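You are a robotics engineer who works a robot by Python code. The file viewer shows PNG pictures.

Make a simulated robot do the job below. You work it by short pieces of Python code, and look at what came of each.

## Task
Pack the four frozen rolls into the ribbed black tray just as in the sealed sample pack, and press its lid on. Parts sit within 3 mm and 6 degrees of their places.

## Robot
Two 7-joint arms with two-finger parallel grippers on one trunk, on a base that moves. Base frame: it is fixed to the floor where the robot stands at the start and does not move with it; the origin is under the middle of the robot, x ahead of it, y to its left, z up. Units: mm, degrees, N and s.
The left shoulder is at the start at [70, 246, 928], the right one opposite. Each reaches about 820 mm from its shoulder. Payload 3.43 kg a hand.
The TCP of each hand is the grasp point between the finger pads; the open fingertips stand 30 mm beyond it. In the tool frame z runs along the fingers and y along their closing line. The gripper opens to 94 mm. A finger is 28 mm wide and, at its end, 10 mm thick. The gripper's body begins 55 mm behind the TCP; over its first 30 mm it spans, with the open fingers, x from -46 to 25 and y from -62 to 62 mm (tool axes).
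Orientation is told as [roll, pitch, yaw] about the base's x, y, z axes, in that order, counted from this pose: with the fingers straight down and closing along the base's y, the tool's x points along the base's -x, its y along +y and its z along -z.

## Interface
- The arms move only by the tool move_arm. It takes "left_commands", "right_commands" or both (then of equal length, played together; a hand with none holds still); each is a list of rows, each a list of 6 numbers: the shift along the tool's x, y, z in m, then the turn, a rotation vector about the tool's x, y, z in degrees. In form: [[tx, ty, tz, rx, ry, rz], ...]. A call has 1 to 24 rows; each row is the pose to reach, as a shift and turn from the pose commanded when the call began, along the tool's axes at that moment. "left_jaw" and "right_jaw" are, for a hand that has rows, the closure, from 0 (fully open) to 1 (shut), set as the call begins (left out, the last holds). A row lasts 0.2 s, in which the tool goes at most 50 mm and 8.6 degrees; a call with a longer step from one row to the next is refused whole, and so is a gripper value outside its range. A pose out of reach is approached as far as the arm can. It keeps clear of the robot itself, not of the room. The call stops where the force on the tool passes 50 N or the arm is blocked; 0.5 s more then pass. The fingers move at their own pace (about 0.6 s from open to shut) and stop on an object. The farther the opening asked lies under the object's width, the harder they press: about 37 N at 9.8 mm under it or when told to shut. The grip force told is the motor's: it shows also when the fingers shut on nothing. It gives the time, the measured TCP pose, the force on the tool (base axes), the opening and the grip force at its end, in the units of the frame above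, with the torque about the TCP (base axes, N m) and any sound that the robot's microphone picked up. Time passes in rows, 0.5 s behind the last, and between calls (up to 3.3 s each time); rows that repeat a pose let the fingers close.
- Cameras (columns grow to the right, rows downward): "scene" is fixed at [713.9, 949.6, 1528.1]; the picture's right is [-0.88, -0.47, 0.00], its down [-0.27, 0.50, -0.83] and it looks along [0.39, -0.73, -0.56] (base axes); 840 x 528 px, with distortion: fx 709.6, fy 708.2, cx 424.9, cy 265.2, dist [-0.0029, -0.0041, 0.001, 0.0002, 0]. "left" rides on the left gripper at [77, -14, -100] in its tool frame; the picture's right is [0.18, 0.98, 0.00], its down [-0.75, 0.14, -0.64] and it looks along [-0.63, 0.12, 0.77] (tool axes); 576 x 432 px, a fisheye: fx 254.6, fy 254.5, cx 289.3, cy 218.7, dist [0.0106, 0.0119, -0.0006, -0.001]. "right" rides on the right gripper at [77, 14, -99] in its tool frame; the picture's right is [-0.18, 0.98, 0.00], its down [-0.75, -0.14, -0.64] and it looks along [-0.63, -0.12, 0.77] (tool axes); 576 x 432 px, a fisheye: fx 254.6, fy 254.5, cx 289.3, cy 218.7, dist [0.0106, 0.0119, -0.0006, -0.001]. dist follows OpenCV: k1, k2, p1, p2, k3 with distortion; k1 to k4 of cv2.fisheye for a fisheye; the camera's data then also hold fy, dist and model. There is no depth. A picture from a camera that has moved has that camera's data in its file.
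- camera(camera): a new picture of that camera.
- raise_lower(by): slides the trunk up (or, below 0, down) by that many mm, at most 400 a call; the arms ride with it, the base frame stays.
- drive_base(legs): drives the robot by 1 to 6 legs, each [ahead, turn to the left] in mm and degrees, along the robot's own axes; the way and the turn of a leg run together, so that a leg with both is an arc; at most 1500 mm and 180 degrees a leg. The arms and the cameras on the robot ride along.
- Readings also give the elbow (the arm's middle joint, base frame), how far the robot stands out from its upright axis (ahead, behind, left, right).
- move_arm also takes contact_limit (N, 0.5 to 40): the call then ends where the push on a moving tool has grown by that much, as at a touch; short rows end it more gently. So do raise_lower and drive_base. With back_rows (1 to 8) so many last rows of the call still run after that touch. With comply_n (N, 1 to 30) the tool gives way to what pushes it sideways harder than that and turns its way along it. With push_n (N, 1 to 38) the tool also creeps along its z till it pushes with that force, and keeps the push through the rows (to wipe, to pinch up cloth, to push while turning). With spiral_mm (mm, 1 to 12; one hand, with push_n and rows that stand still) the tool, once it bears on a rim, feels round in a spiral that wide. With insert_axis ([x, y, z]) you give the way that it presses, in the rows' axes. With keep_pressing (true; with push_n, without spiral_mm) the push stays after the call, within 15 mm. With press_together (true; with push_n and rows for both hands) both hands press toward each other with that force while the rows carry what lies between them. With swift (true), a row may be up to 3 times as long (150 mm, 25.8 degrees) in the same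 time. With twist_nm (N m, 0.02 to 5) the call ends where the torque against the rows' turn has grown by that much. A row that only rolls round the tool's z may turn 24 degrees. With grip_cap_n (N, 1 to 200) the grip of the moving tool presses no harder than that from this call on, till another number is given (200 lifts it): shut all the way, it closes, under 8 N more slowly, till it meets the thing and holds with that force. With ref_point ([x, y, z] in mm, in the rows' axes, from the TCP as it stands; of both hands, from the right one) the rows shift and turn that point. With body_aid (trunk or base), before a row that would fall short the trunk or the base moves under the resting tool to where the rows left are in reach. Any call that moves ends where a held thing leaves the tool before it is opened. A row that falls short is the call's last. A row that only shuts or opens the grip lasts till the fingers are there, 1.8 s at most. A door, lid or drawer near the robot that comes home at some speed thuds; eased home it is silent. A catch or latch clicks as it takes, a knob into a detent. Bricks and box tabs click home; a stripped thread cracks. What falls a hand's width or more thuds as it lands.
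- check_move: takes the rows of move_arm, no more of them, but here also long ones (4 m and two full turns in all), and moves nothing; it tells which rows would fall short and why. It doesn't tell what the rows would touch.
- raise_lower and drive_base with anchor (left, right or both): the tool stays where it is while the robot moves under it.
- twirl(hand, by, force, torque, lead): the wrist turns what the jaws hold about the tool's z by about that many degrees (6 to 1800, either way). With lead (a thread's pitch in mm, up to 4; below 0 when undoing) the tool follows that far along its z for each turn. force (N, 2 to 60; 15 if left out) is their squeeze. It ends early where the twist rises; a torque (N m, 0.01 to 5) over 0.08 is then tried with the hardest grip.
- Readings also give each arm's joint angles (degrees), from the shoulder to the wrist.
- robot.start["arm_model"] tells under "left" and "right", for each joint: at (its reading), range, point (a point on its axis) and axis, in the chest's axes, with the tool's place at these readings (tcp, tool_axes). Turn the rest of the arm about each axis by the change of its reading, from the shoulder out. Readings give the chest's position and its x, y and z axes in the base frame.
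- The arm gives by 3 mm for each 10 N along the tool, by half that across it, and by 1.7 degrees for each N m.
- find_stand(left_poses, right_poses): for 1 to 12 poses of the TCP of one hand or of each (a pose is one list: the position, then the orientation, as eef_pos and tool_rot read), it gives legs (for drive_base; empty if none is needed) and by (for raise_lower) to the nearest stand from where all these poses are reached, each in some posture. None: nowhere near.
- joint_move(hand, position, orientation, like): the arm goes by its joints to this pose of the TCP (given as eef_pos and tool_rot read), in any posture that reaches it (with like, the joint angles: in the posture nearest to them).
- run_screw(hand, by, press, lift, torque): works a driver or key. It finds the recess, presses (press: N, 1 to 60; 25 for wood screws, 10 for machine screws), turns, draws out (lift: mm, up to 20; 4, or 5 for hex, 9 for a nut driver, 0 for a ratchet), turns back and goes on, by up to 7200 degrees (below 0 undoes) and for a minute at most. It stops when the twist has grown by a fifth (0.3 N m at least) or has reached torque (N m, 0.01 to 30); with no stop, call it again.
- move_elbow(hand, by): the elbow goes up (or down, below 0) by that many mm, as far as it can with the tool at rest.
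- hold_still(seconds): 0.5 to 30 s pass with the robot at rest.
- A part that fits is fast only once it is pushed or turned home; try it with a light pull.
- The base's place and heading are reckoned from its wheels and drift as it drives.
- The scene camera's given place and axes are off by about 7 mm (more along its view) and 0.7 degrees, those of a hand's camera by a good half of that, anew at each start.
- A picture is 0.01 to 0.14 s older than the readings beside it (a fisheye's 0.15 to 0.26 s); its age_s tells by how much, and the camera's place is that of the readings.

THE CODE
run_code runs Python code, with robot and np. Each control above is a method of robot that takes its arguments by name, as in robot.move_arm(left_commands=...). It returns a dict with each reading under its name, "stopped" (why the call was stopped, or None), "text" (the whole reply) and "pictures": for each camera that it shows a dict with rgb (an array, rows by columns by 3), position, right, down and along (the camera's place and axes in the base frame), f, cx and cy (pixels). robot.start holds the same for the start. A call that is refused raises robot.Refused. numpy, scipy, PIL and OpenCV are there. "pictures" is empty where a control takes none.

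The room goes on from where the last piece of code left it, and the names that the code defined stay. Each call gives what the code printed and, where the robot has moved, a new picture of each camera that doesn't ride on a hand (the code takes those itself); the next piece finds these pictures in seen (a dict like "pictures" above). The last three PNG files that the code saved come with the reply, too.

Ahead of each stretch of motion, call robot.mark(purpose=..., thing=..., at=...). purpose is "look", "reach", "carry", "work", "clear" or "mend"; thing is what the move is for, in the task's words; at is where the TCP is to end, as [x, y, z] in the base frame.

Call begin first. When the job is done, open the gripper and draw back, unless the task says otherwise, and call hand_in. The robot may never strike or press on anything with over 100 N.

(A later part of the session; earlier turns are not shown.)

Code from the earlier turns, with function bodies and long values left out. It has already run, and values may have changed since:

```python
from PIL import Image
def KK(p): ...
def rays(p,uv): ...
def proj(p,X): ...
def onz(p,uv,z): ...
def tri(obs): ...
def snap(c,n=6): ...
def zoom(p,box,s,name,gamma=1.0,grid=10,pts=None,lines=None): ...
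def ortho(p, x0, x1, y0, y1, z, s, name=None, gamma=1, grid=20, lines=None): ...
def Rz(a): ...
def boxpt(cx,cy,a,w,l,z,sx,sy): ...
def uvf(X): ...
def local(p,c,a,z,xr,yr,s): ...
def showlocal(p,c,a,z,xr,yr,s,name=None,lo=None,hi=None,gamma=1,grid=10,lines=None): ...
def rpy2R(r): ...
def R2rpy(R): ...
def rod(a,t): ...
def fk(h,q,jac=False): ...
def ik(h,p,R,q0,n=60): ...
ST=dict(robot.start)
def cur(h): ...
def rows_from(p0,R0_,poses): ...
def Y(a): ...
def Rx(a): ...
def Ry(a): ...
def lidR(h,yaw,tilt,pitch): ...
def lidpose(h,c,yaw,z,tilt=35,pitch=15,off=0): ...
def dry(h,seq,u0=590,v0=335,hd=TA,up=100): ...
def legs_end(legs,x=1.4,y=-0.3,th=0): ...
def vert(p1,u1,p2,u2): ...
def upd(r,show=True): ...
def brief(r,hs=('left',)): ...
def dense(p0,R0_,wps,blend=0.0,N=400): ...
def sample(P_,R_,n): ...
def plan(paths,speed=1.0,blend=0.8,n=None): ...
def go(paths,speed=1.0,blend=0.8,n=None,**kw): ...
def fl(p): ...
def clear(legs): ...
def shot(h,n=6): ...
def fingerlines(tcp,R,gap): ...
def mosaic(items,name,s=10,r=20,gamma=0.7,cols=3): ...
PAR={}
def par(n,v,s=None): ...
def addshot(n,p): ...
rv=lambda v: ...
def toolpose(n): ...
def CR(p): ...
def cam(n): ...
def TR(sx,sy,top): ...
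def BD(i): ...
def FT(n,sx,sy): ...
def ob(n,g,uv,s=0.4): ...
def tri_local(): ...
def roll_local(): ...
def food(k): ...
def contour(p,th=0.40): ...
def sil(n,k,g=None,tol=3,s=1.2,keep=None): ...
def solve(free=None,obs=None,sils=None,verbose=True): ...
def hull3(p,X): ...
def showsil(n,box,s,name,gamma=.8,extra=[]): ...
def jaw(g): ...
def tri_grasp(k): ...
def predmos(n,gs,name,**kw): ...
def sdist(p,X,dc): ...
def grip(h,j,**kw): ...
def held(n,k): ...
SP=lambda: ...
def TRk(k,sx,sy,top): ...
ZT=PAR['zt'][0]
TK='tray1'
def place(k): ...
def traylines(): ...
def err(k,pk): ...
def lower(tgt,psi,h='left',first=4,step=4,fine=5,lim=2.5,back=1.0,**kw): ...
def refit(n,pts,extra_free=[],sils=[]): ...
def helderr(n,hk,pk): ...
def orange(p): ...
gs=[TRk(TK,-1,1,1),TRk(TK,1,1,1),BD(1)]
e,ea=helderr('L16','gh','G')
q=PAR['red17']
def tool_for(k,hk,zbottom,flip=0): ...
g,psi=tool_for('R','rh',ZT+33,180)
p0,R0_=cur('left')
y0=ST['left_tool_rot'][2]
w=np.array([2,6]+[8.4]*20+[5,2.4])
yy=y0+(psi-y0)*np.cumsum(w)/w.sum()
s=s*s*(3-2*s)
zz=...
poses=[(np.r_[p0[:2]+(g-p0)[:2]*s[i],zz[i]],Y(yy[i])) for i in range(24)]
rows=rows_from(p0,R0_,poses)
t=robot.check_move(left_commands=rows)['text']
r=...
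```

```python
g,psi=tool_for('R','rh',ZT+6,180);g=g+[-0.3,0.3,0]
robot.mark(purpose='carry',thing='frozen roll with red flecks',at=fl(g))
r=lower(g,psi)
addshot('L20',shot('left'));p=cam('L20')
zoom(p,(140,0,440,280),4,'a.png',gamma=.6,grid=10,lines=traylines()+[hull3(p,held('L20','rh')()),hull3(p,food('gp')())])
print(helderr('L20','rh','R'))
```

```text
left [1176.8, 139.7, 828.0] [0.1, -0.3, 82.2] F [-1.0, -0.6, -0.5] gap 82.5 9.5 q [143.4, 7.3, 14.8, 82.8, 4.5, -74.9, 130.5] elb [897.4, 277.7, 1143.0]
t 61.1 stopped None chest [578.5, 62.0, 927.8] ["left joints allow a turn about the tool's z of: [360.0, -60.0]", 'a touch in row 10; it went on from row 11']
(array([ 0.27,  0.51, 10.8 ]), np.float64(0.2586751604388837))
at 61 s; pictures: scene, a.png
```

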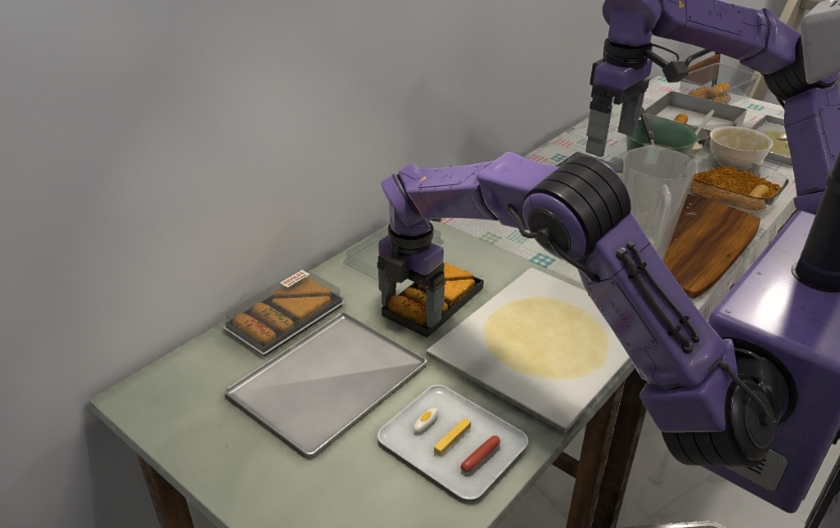

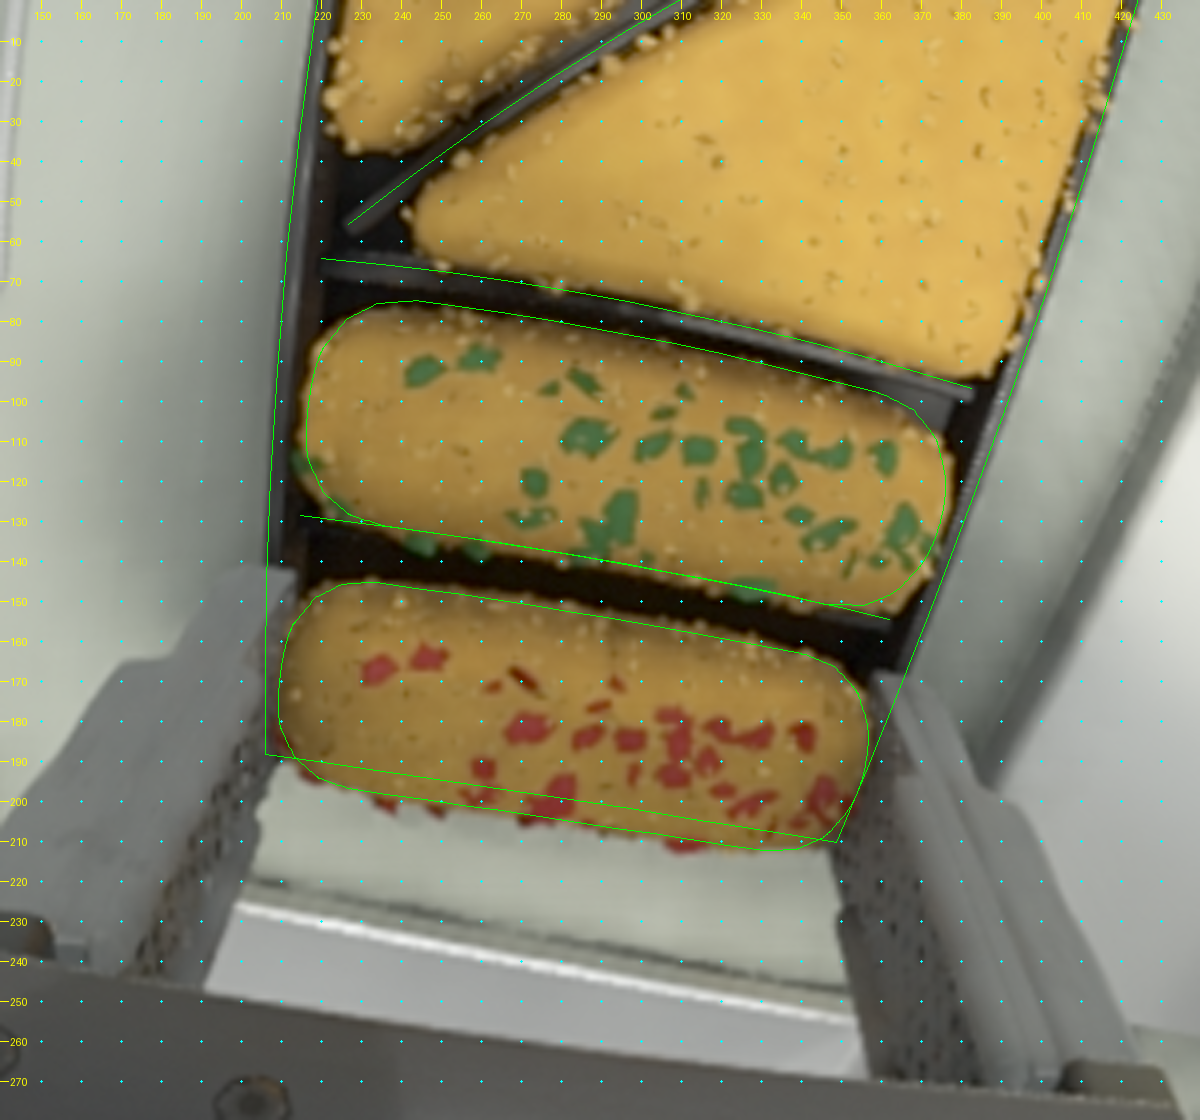

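```python
X,e=tri([(cam('R2'),(144,133)),(cam('S0'),(659.5,163))]);print('jug top',X,uvf(X),e)
print(uvf(onz(cam('R2'),[(200,135),(145,193),(89,130),(140,74)],X[2])))
par('lid',[1304,-20,-10]);par('lsh',[94,168.5,29.4,103,177])
def LD(k,sx,sy,top,dz=0):
    def g():
        cx,cy,a=PAR[k][:3];w,l,h,w2,l2=PAR['lsh']
        return boxpt(cx,cy,a,w if top else w2,l if top else l2,PAR['zt'][0]+(h if top else dz),sx,sy)
    return g
LO=[('S0',LD('lid',*s,1),np.array(uv),.6) for s,uv in [((1,1),(345.7,252)),((-1,1),(383.3,269.5)),((-1,-1),(440.5,231.2))]]+[('S0',LD('lid',*s,0),np.array(uv),.6) for s,uv in [((1,1),(342.7,264.3)),((-1,1),(384,286)),((-1,-1),(443.8,244.3))]]
LO+=[('L2',LD('lid',-1,-1,0),np.array((208.3,205.7)),.8),('L2',LD('lid',-1,1,0),np.array((343.7,208)),.8),('L19',LD('lid',-1,1,0,1),np.array((156.5,70.5)),1),('L15',LD('lid',-1,1,0),np.array((399.5,182.5)),1.5)]
solve(['lid','lsh'],LO,[])
def lidpose(h,c,yaw,z,tilt=17,pitch=25,off=0):
    s=1 if h=='left' else -1; R=lidR(h,yaw,tilt,pitch)
    k=np.array([c[0],c[1],z])+Rz(yaw)@[0,s*(84.3+off),0]
    return k-R@[13.7,0,30],R
Lq=PAR['lid'];T=PAR[TK]
for up in (120,160):
  for h in ('left','right'):
    seq=[lidpose(h,Lq,Lq[2],ZT+70,off=15),lidpose(h,Lq,Lq[2],ZT+19,off=10),lidpose(h,Lq+[8,0,0],Lq[2],ZT+19,off=-3),lidpose(h,Lq,Lq[2],ZT+60),lidpose(h,T,T[2],ZT+60),lidpose(h,T,T[2],ZT+25)]
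    seq=[(p-[0,0,up],R) for p,R in seq]
    print(up,h,robot.check_move(**{h+'_commands':rows_from(*cur(h),seq)})['text'])
    C=np.array(ST['chest axes']).T;c0=np.array(ST['chest position']);q=np.array(ST[h+'_joint angles']);pp=cur(h)
    for w in seq:
        P_,R_,_=dense(*pp,[w],N=15);pp=w
        for a,b in zip(P_,R_): q,e=ik(h,C.T@(a-c0),C.T@b,q)
        if h=='right': print('  ',q,round(e,3),uvf(C@fk(h,q)[2][3]+c0+[0,0,up]))
    globals()['seq'+h]=seq
  print(robot.check_move(left_commands=rows_from(*cur('left'),seqleft),right_commands=rows_from(*cur('right'),seqright))['text'])
```

```text
jug top [ 894.28 -247.8   968.65] [[925.95 -61.3  968.65]] [array([-0.3, -0.3]), array([-0.2, -0. ])]
[[ 944.31   -8.19  968.65]
 [ 987.31  -94.08  968.65]
 [ 901.12 -123.5   968.65]
 [ 874.84  -41.94  968.65]]
lid [1300.68  -16.82  -10.04] +- [0.69 0.65 0.32]
lsh [ 90.71 166.01  29.57 101.8  177.  ] +- [1.65 1.78 0.95 1.53 1.17]
pt rms 0.6719135583744578 bad []
{}
120 left every row is in reach
120 right every row is in reach
   [ 89.09  13.53  89.11  50.96  71.36  68.9  -77.44] 0.0 [[ 910.2  -109.7  1042.79]]
   [ 84.16  11.82  88.72  48.53  70.69  63.78 -76.47] 0.0 [[ 909.76 -101.09 1017.73]]
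   [ 83.98   7.    89.2   41.78  71.62  64.03 -78.93] 0.0 [[ 911.38  -76.7  1016.91]]
   [ 88.17  11.05  88.91  49.    70.97  67.86 -76.48] 0.0 [[ 911.57  -97.24 1037.99]]
   [ 91.69  22.4   84.34  91.1   56.37  69.42 -43.65] 0.0 [[ 900.38 -153.82 1053.15]]
   [ 88.31  21.97  82.81  90.25  53.89  66.15 -41.74] 0.0 [[ 900.78 -151.8  1035.85]]
every row is in reach
160 left every row is in reach
160 right every row is in reach
   [ 85.16  12.92  88.95  49.74  70.72  64.94 -76.77] 0.0 [[ 909.58 -106.64 1062.93]]
   [ 80.15  10.14  88.85  45.17  70.59  59.92 -77.09] 0.0 [[ 907.77  -92.59 1037.59]]
   [ 79.96   4.94  89.53  37.68  71.78  60.2  -80.13] 0.0 [[ 908.62  -66.21 1036.86]]
   [ 84.23  10.22  88.76  47.33  70.41  63.93 -76.05] 0.0 [[ 910.58  -93.04 1058.01]]
   [ 87.59  21.91  82.87  90.07  53.3   65.9  -41.63] 0.0 [[ 900.7  -151.51 1072.38]]
   [ 84.12  21.16  81.46  88.37  50.95  62.6  -40.  ] 0.0 [[ 900.19 -147.93 1054.71]]
every row is in reach
at 61 s; pictures: scene
```

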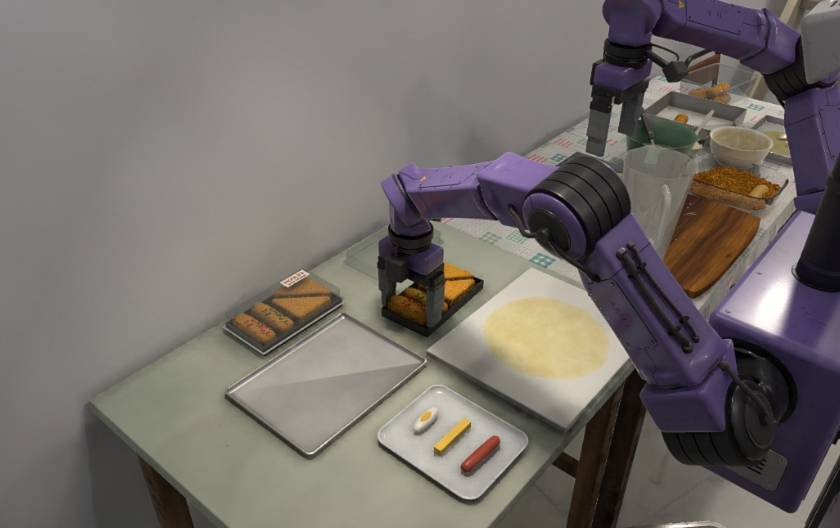

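```python
robot.mark(purpose='clear',thing='frozen roll with red flecks',at=fl(cur('left')[0]+[0,0,185]))
r=grip('left',jaw(89))
r=robot.raise_lower(by=185);brief(r,('left','right'))
addshot('L21',shot('left'));addshot('S21',snap('scene',10));addshot('R21',shot('right'))
c,a=place('R');par('rp',[c[0],c[1],a],[3,3,3])
def lidlines(k='lid',dz=0):
    cs=[(1,1),(1,-1),(-1,-1),(-1,1),(1,1)]
    return [np.array([LD(k,*s,t)()+[0,0,dz] for s in cs]) for t in (0,1)]
p=cam('L21')
zoom(p,(120,0,400,170),4.5,'a.png',gamma=.7,grid=0,lines=traylines()+[hull3(p,food(k)()) for k in ('Ap','Bp','gp','rp')]+lidlines())
zoom(cam('S21'),(210,205,500,365),4.5,'b.png',gamma=.7,grid=0)
```

```text
left [1176.8, 140.6, 829.4] [0.1, -0.3, 82.2] F [0.1, 0.8, -0.3] gap 89.1 0.0 q [143.4, 7.3, 14.8, 82.7, 4.6, -75.2, 130.5] elb [897.4, 277.7, 1143.0]
t 61.6 stopped None chest [578.5, 62.0, 927.8] ["left joints allow a turn about the tool's z of: [360.0, -60.0]"]
left [1176.9, 140.0, 1013.5] [0.0, -0.3, 82.2] F [0.1, -1.2, -0.4] gap 89.1 0.0 q [143.3, 7.3, 14.8, 82.7, 4.5, -74.9, 130.4] elb [899.3, 275.5, 1326.4]
right [959.4, -127.5, 1256.0] [0.2, -0.1, -12.4] F [0.4, -0.4, -0.4] gap 94.0 0.1 q [146.2, 29.1, 74.3, 86.6, 87.7, 134.6, -172.2] elb [723.9, -338.7, 1330.4]
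t 64.2 stopped None chest [579.3, 62.1, 1113.1] []
at 64 s; pictures: scene, a.png, b.png
```

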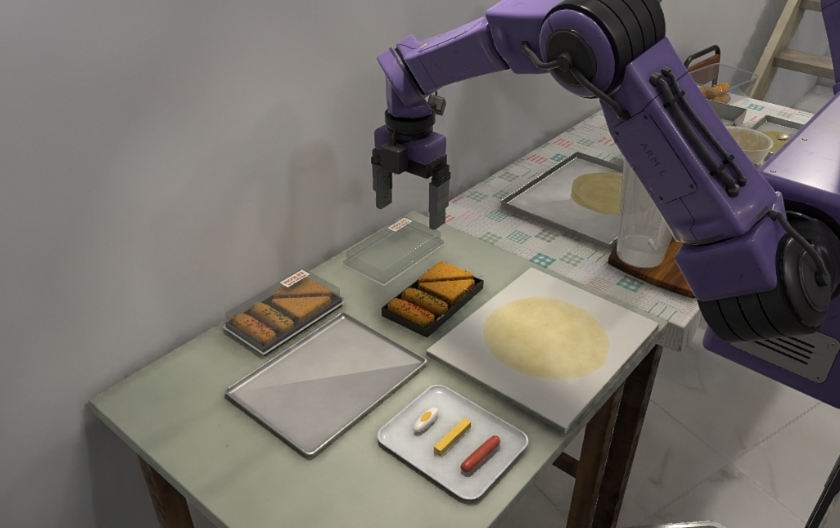

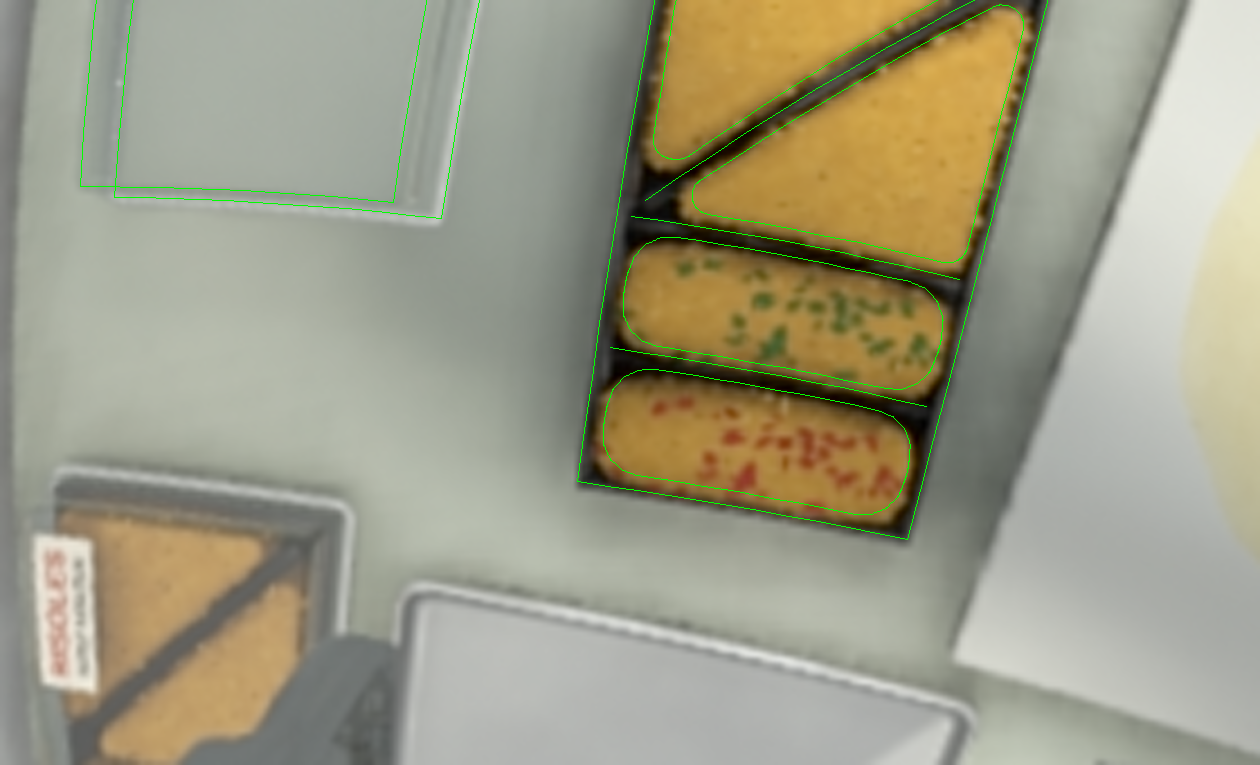

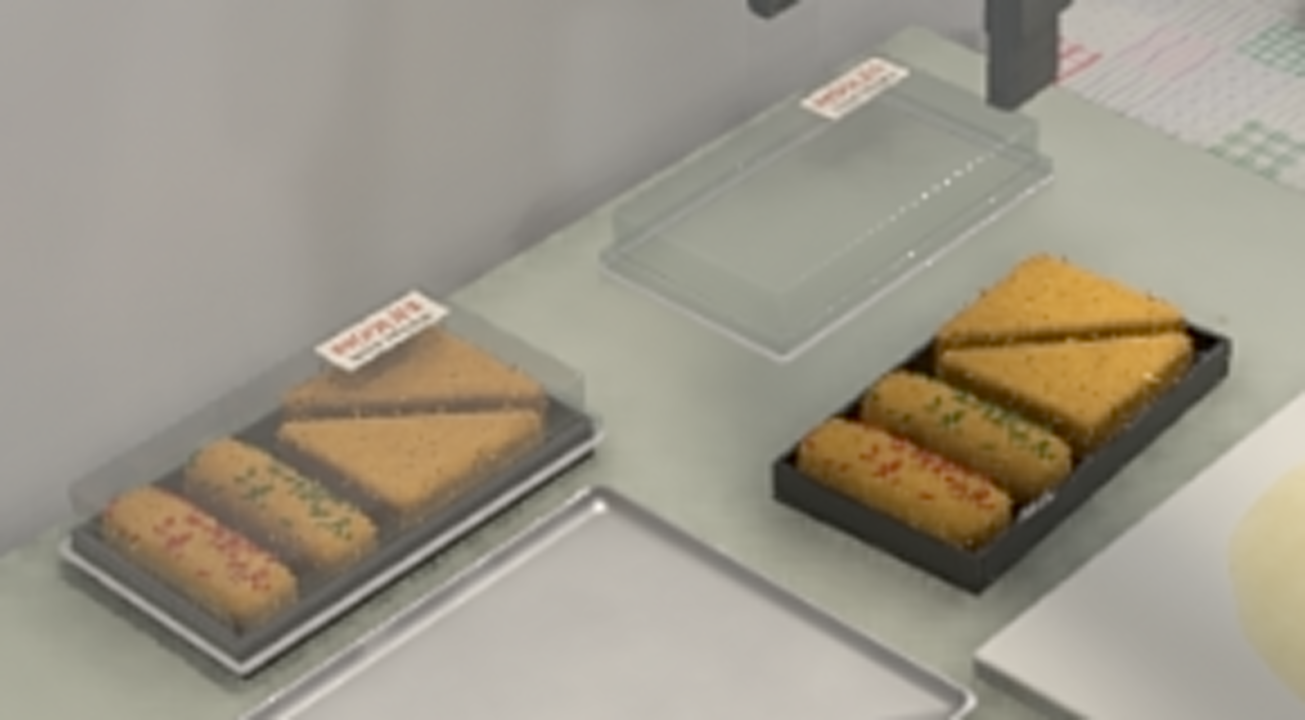

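```python
par('smp',[1362,238,-11.5,10])
def LS(k,sx,sy,top,dz=0,shr=0):
    def g():
        cx,cy,a,z=PAR[k][:4];w,l,h,w2,l2=PAR['lsh']
        R=Rz(a) if len(PAR[k])==4 else Rz(a)@Rx(PAR[k][4])@Ry(PAR[k][5])
        return np.array([cx,cy,PAR['zt'][0]+z])+R@[sx*((w if top else w2)/2-shr),sy*((l if top else l2)/2-shr),h if top else dz]
    return g
for a,b in (((301.3,268.8),(127,118.5)),((309.5,273.6),(140,119)),((287.5,287),(141.3,153.5)),((279.2,282),(129,151.3))):
    print(tri([(cam('S0'),a),(cam('L21'),b)]))
SO=[('S0',LS('smp',1,1,0,.8,.8),np.array((223.2,326.3)),.5),('S0',LS('smp',-1,1,0,.8,.8),np.array((263.2,353.8)),.5),('S0',LS('smp',-1,-1,0,.8,.8),np.array((343.3,301)),.5),
('S0',LS('smp',1,1,1),np.array((224.6,312)),.6),('S0',LS('smp',-1,-1,1),np.array((339.6,288.2)),.6),
('L21',LS('smp',1,-1,0,.8,.8),np.array((132.5,103.7)),1),('L21',LS('smp',-1,-1,0,.8,.8),np.array((197.7,111.7)),1),('L13',LS('smp',-1,1,0,.8,.8),np.array((243.5,191.8)),1.5),('L2',LS('smp',-1,1,0,.8,.8),np.array((492,224.3)),.8),('L2',LS('smp',-1,1,1),np.array((496.7,238.3)),.8),('L2',LS('smp',1,1,1),np.array((471,275)),.8),('L8',LS('smp',-1,-1,0,.8,.8),np.array((278,16.5)),1)]
solve(['smp'],SO,[])
Q=PAR['smp'];T=PAR[TK];p=cam('S21')
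a=showlocal(p,Q[:2],Q[2],ZT+27,(-60,55),(-95,100),5.2,lo=10,hi=200)
b=showlocal(p,T[:2],T[2],ZT+27,(-60,55),(-95,100),5.2,lo=0,hi=180)
M=Image.new('RGB',(a.width,a.height*2));M.paste(a,(0,0));M.paste(b,(0,a.height));M.save('a.png')
zoom(cam('L13'),(190,165,260,235),12,'b.png',gamma=.7,grid=0)
zoom(cam('L8'),(200,0,300,70),11,'c.png',gamma=.7,grid=0)
```

```text
(array([1386.34,  154.07,  819.1 ]), [array([0.1, 0.1]), array([-0.1,  0. ])])
(array([1366.88,  157.14,  817.5 ]), [array([0.1, 0. ]), array([-0.1,  0. ])])
(array([1376.07,  207.2 ,  818.32]), [array([-0.3, -0.2]), array([ 0.4, -0.2])])
(array([1396.52,  202.85,  818.47]), [array([-0.1, -0.1]), array([ 0.2, -0.1])])
smp [1361.14  237.48  -11.71    9.56] +- [0.46 0.42 0.24 0.59]
pt rms 0.7042639824231847 bad []
{}
at 64 s; pictures: a.png, b.png, c.png
```

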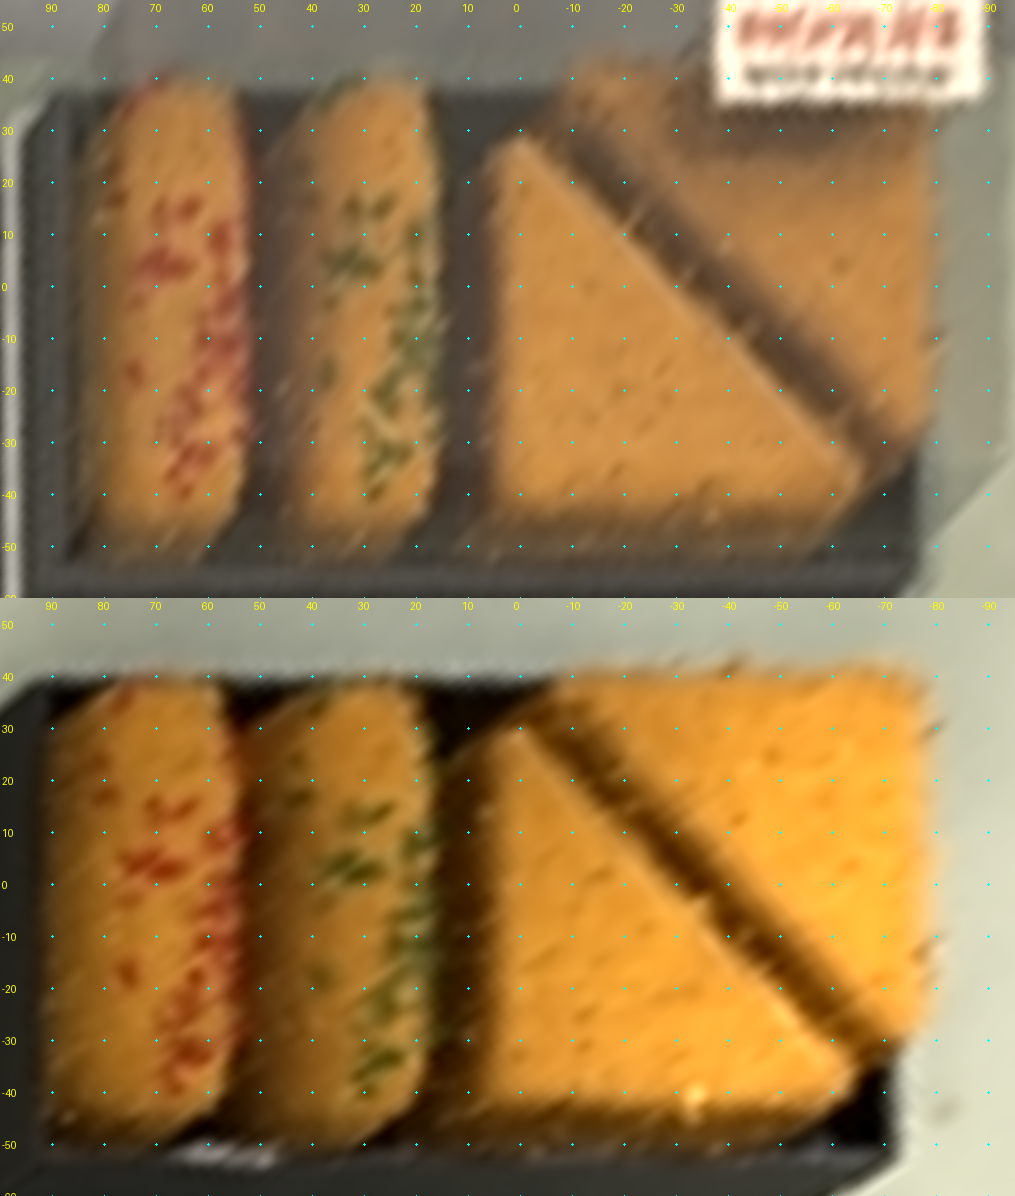

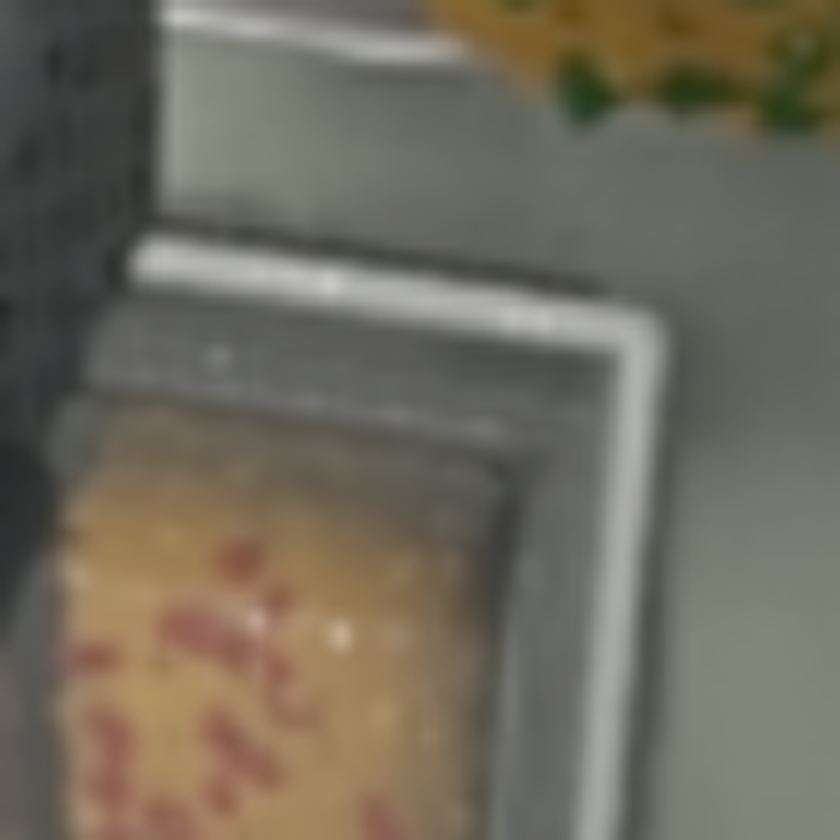

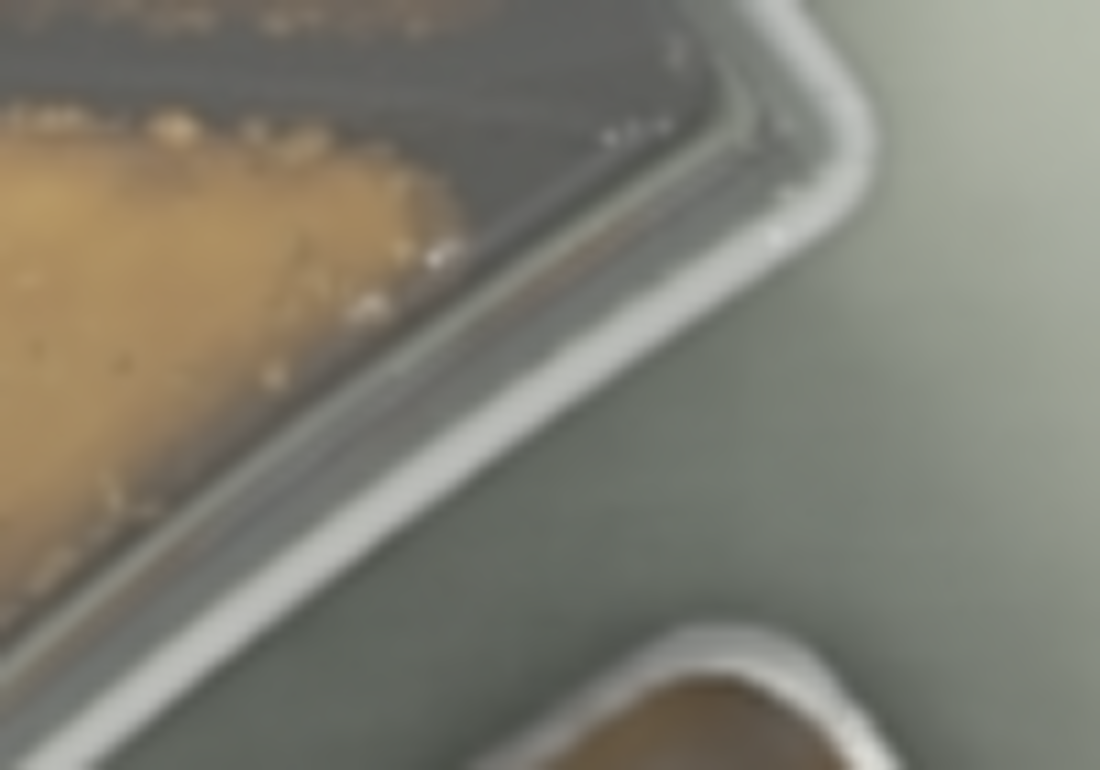

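```python
def simq(h,q,w,N=40):
    p,R,_=fk(h,q);U,_,Vt=np.linalg.svd(R);P_,R_,_=dense(p,U@Vt,w,N=N)
    for a,b in zip(P_,R_): q,e=ik(h,a,b,q)
    return q
for qa,qb in (([169.6,24.1,34.9,94.8,9.9,-110,69.2],[139.3,9.5,45.8,70.2,-1.7,-102.3,61.5]),([139.3,9.5,45.8,70.2,-1.7,-102.3,61.5],[145.3,52,34,85.9,-26.6,-103.5,23.8]),([115.3,30.5,31.8,35.6,-9.6,-103.1,23.9],[125.9,26.7,54.2,79.4,-25.9,-96.8,-16.3]),([131,-.4,30.4,65.2,.6,-84.7,102.9],[141.3,8.2,2.5,69.4,16.6,-85.5,161])):
    p,R,ps=fk('left',qb);q=simq('left',qa,[(p,R)]);print(q,fk('left',q)[2][3]-ps[3])
C=np.array(ST['chest axes']).T;c0=np.array(ST['chest position']);Lq=PAR['lid']
for z in (150,110,80,19):
    p,R=lidpose('right',Lq,Lq[2],ZT+z,off=15);q=simq('right',ST['right_joint angles'],[(C.T@(p-c0),C.T@R)]);print(z,q,uvf(C@fk('right',q)[2][3]+c0))
```

```text
[ 141.82    6.86   40.76   70.21    2.59 -100.09   57.76] [ -7.4  -11.47   8.22]
[ 144.79   52.47   34.93   85.92  -26.95 -104.08   24.33] [ 0.19  1.32 -2.2 ]
[127.59  25.56  51.42  79.42 -24.25 -95.02 -18.04] [-2.28 -4.58  6.81]
[141.31   8.11   2.38  69.41  16.75 -85.48 160.91] [-0.01 -0.4   0.08]
150 [ 94.4   13.48  81.05  51.46  80.51  66.37 -76.69] [[ 910.46 -109.55 1130.66]]
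110 [ 90.46  13.13  80.8   50.79  79.69  62.44 -75.63] [[ 911.22 -107.82 1110.7 ]]
80 [ 87.39  12.39  80.72  49.29  79.3   59.6  -75.42] [[ 911.16 -104.1  1095.21]]
19 [ 80.8    9.38  81.1   43.17  79.45  54.17 -77.11] [[ 908.68  -88.83 1062.18]]
at 64 s; pictures: none, as the robot has not moved
```

```python
gl=lidpose('left',Lq,Lq[2],ZT+85,off=16);gr=lidpose('right',Lq,Lq[2],ZT+85,off=16)
robot.mark(purpose='reach',thing='lid',at=fl(gr[0]))
r=go({'left':[gl],'right':[gr]},speed=0.75,left_jaw=1.0,right_jaw=1.0,grip_cap_n=12)
print(uvf(r['right_elbow']))
addshot('L22',shot('left'));addshot('R22',shot('right'))
for n,f_ in (('L22','a.png'),('R22','b.png')):
    zoom(cam(n),(60,0,520,300),2.6,f_,gamma=1.0,grid=20,lines=traylines()+lidlines()+fingerlines(*toolpose(n),0))
```

```text
left [1310.8, 105.1, 886.0] [-26.1, 15.4, 72.5] F [0.1, 0.6, 0.0] gap 32.0 0.2 q [114.8, 15.2, 22.9, 64.0, -5.1, -35.1, 98.7] elb [971.2, 296.5, 1210.7]
right [1267.2, -135.2, 885.6] [25.7, 15.5, -92.7] F [0.0, 0.9, 0.6] gap 36.8 0.0 q [88.4, 12.9, 80.1, 50.3, 80.2, 59.9, -75.3] elb [869.6, -288.9, 1101.6]
t 68.1 stopped None chest [579.3, 62.2, 1112.9] ["left joints allow a turn about the tool's z of: [300.0, -100.0]", "right joints allow a turn about the tool's z of: [250.0, -90.0]"]
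[[ 910.12 -106.55 1101.6 ]]
at 68 s; pictures: scene, a.png, b.png
```

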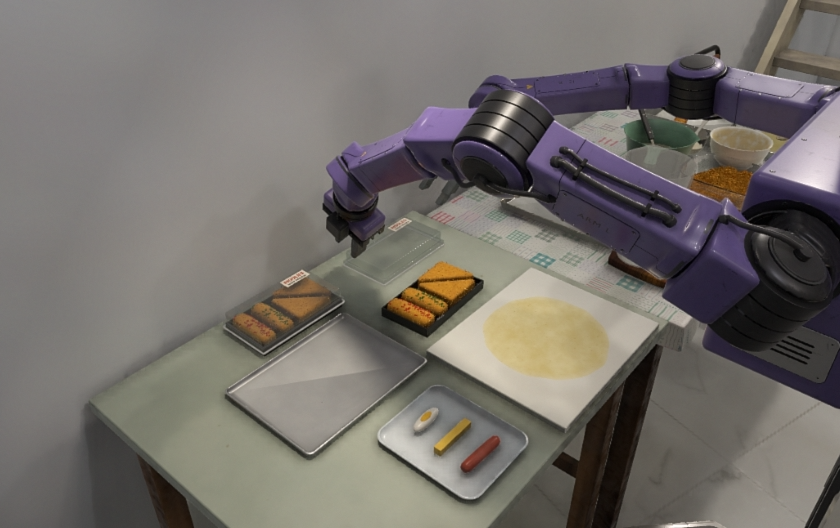

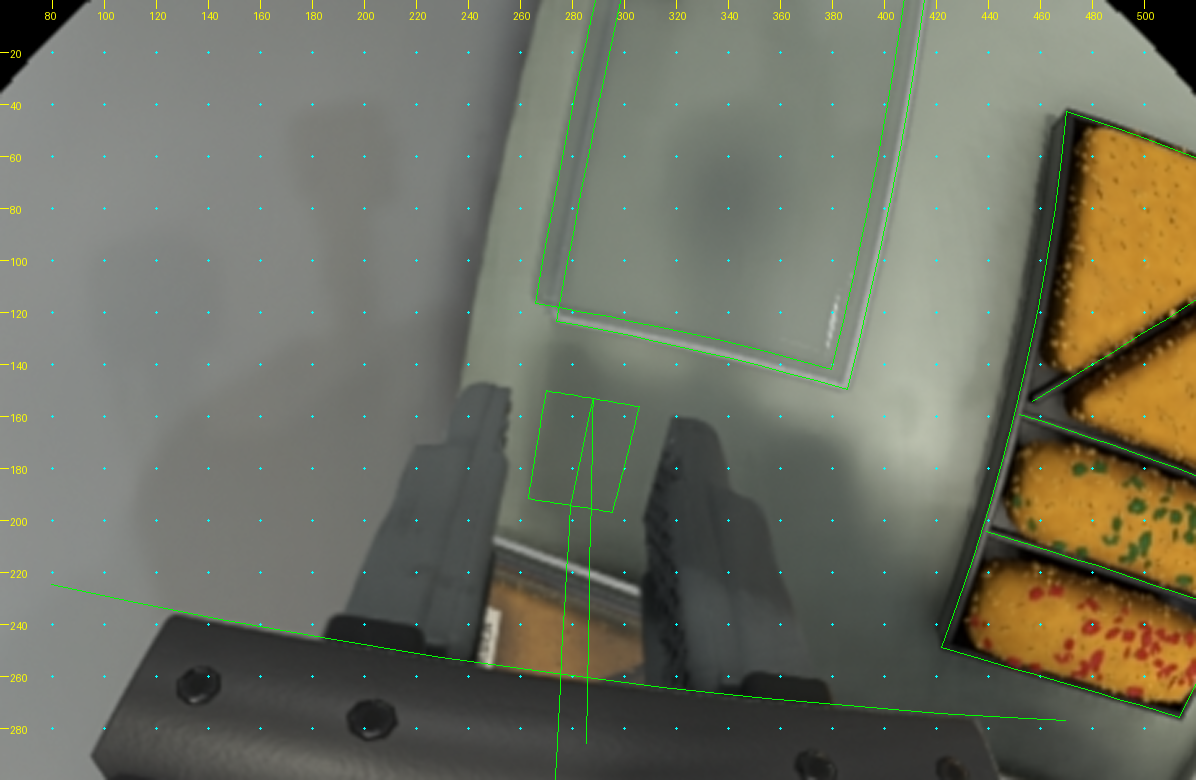

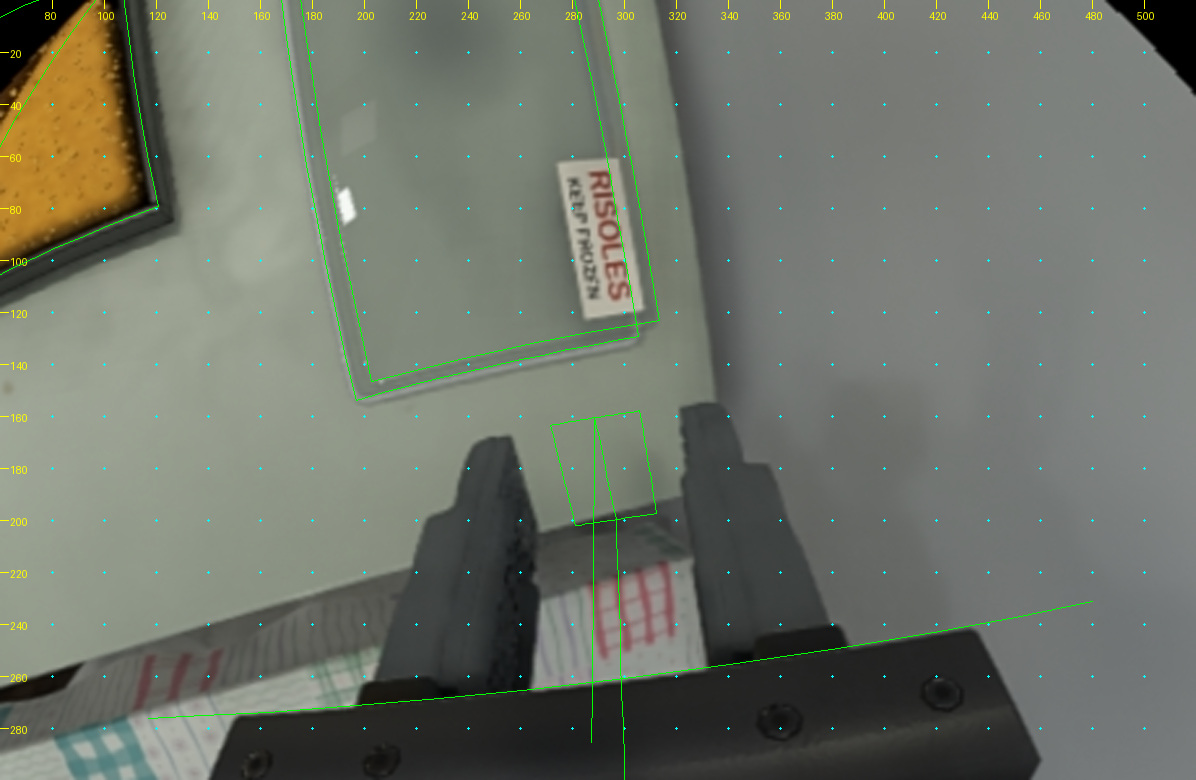

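```python
robot.mark(purpose='reach',thing='lid',at=fl(cur('right')[0]))
r=robot.move_elbow(hand='right',by=70);brief(r,('left','right'));print(uvf(r['right_elbow']))
addshot('L23',shot('left',10));addshot('R23',shot('right',10));addshot('S23',snap('scene',10))
def zc(n,box,s,name,lo,hi,**kw):
    p=cam(n);p['rgb']=(p['rgb']-lo)/(hi-lo)*255;zoom(p,box,s,name,**kw)
zc('L23',(245,40,425,175),7,'a.png',70,170)
zc('R23',(160,45,340,180),7,'b.png',70,170)
p=cam('R23');gs=[TRk(TK,1,-1,1),TRk(TK,1,-1,0),SP,TRk(TK,-1,-1,1),BD(0)];uv=[proj(p,g_())[0] for g_ in gs]
p2=cam('L23');gs2=[TRk(TK,1,-1,1),TRk(TK,1,1,1),TRk(TK,-1,1,1),BD(1)];uv2=[proj(p2,g_())[0] for g_ in gs2]
print(np.array(uv+uv2));mosaic([(p,u) for u in uv]+[(p2,u) for u in uv2],'c.png')
```

```text
left [1311.2, 104.9, 885.8] [-26.0, 15.4, 72.6] F [0.1, -0.4, -0.4] gap 0.1 28.9 q [114.4, 16.1, 24.4, 63.8, -7.8, -35.5, 100.4] elb [976.1, 300.0, 1205.0]
right [1267.2, -135.6, 885.9] [26.1, 15.6, -92.5] F [0.3, 0.1, 0.1] gap 9.8 0.1 q [104.8, 3.9, 40.4, 50.8, 131.6, 42.7, -81.6] elb [876.0, -256.5, 1167.6]
t 70.0 stopped None chest [579.6, 62.1, 1112.7] []
[[ 909.81  -73.53 1167.6 ]]
[[119.87  78.89]
 [124.99  83.41]
 [ 61.32 148.23]
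 [ 22.55 124.83]
 [ 31.02 244.39]
 [470.41  43.07]
 [422.02 249.03]
 [513.31 275.89]
 [510.66 308.06]]
at 70 s; pictures: scene, a.png, b.png, c.png
```

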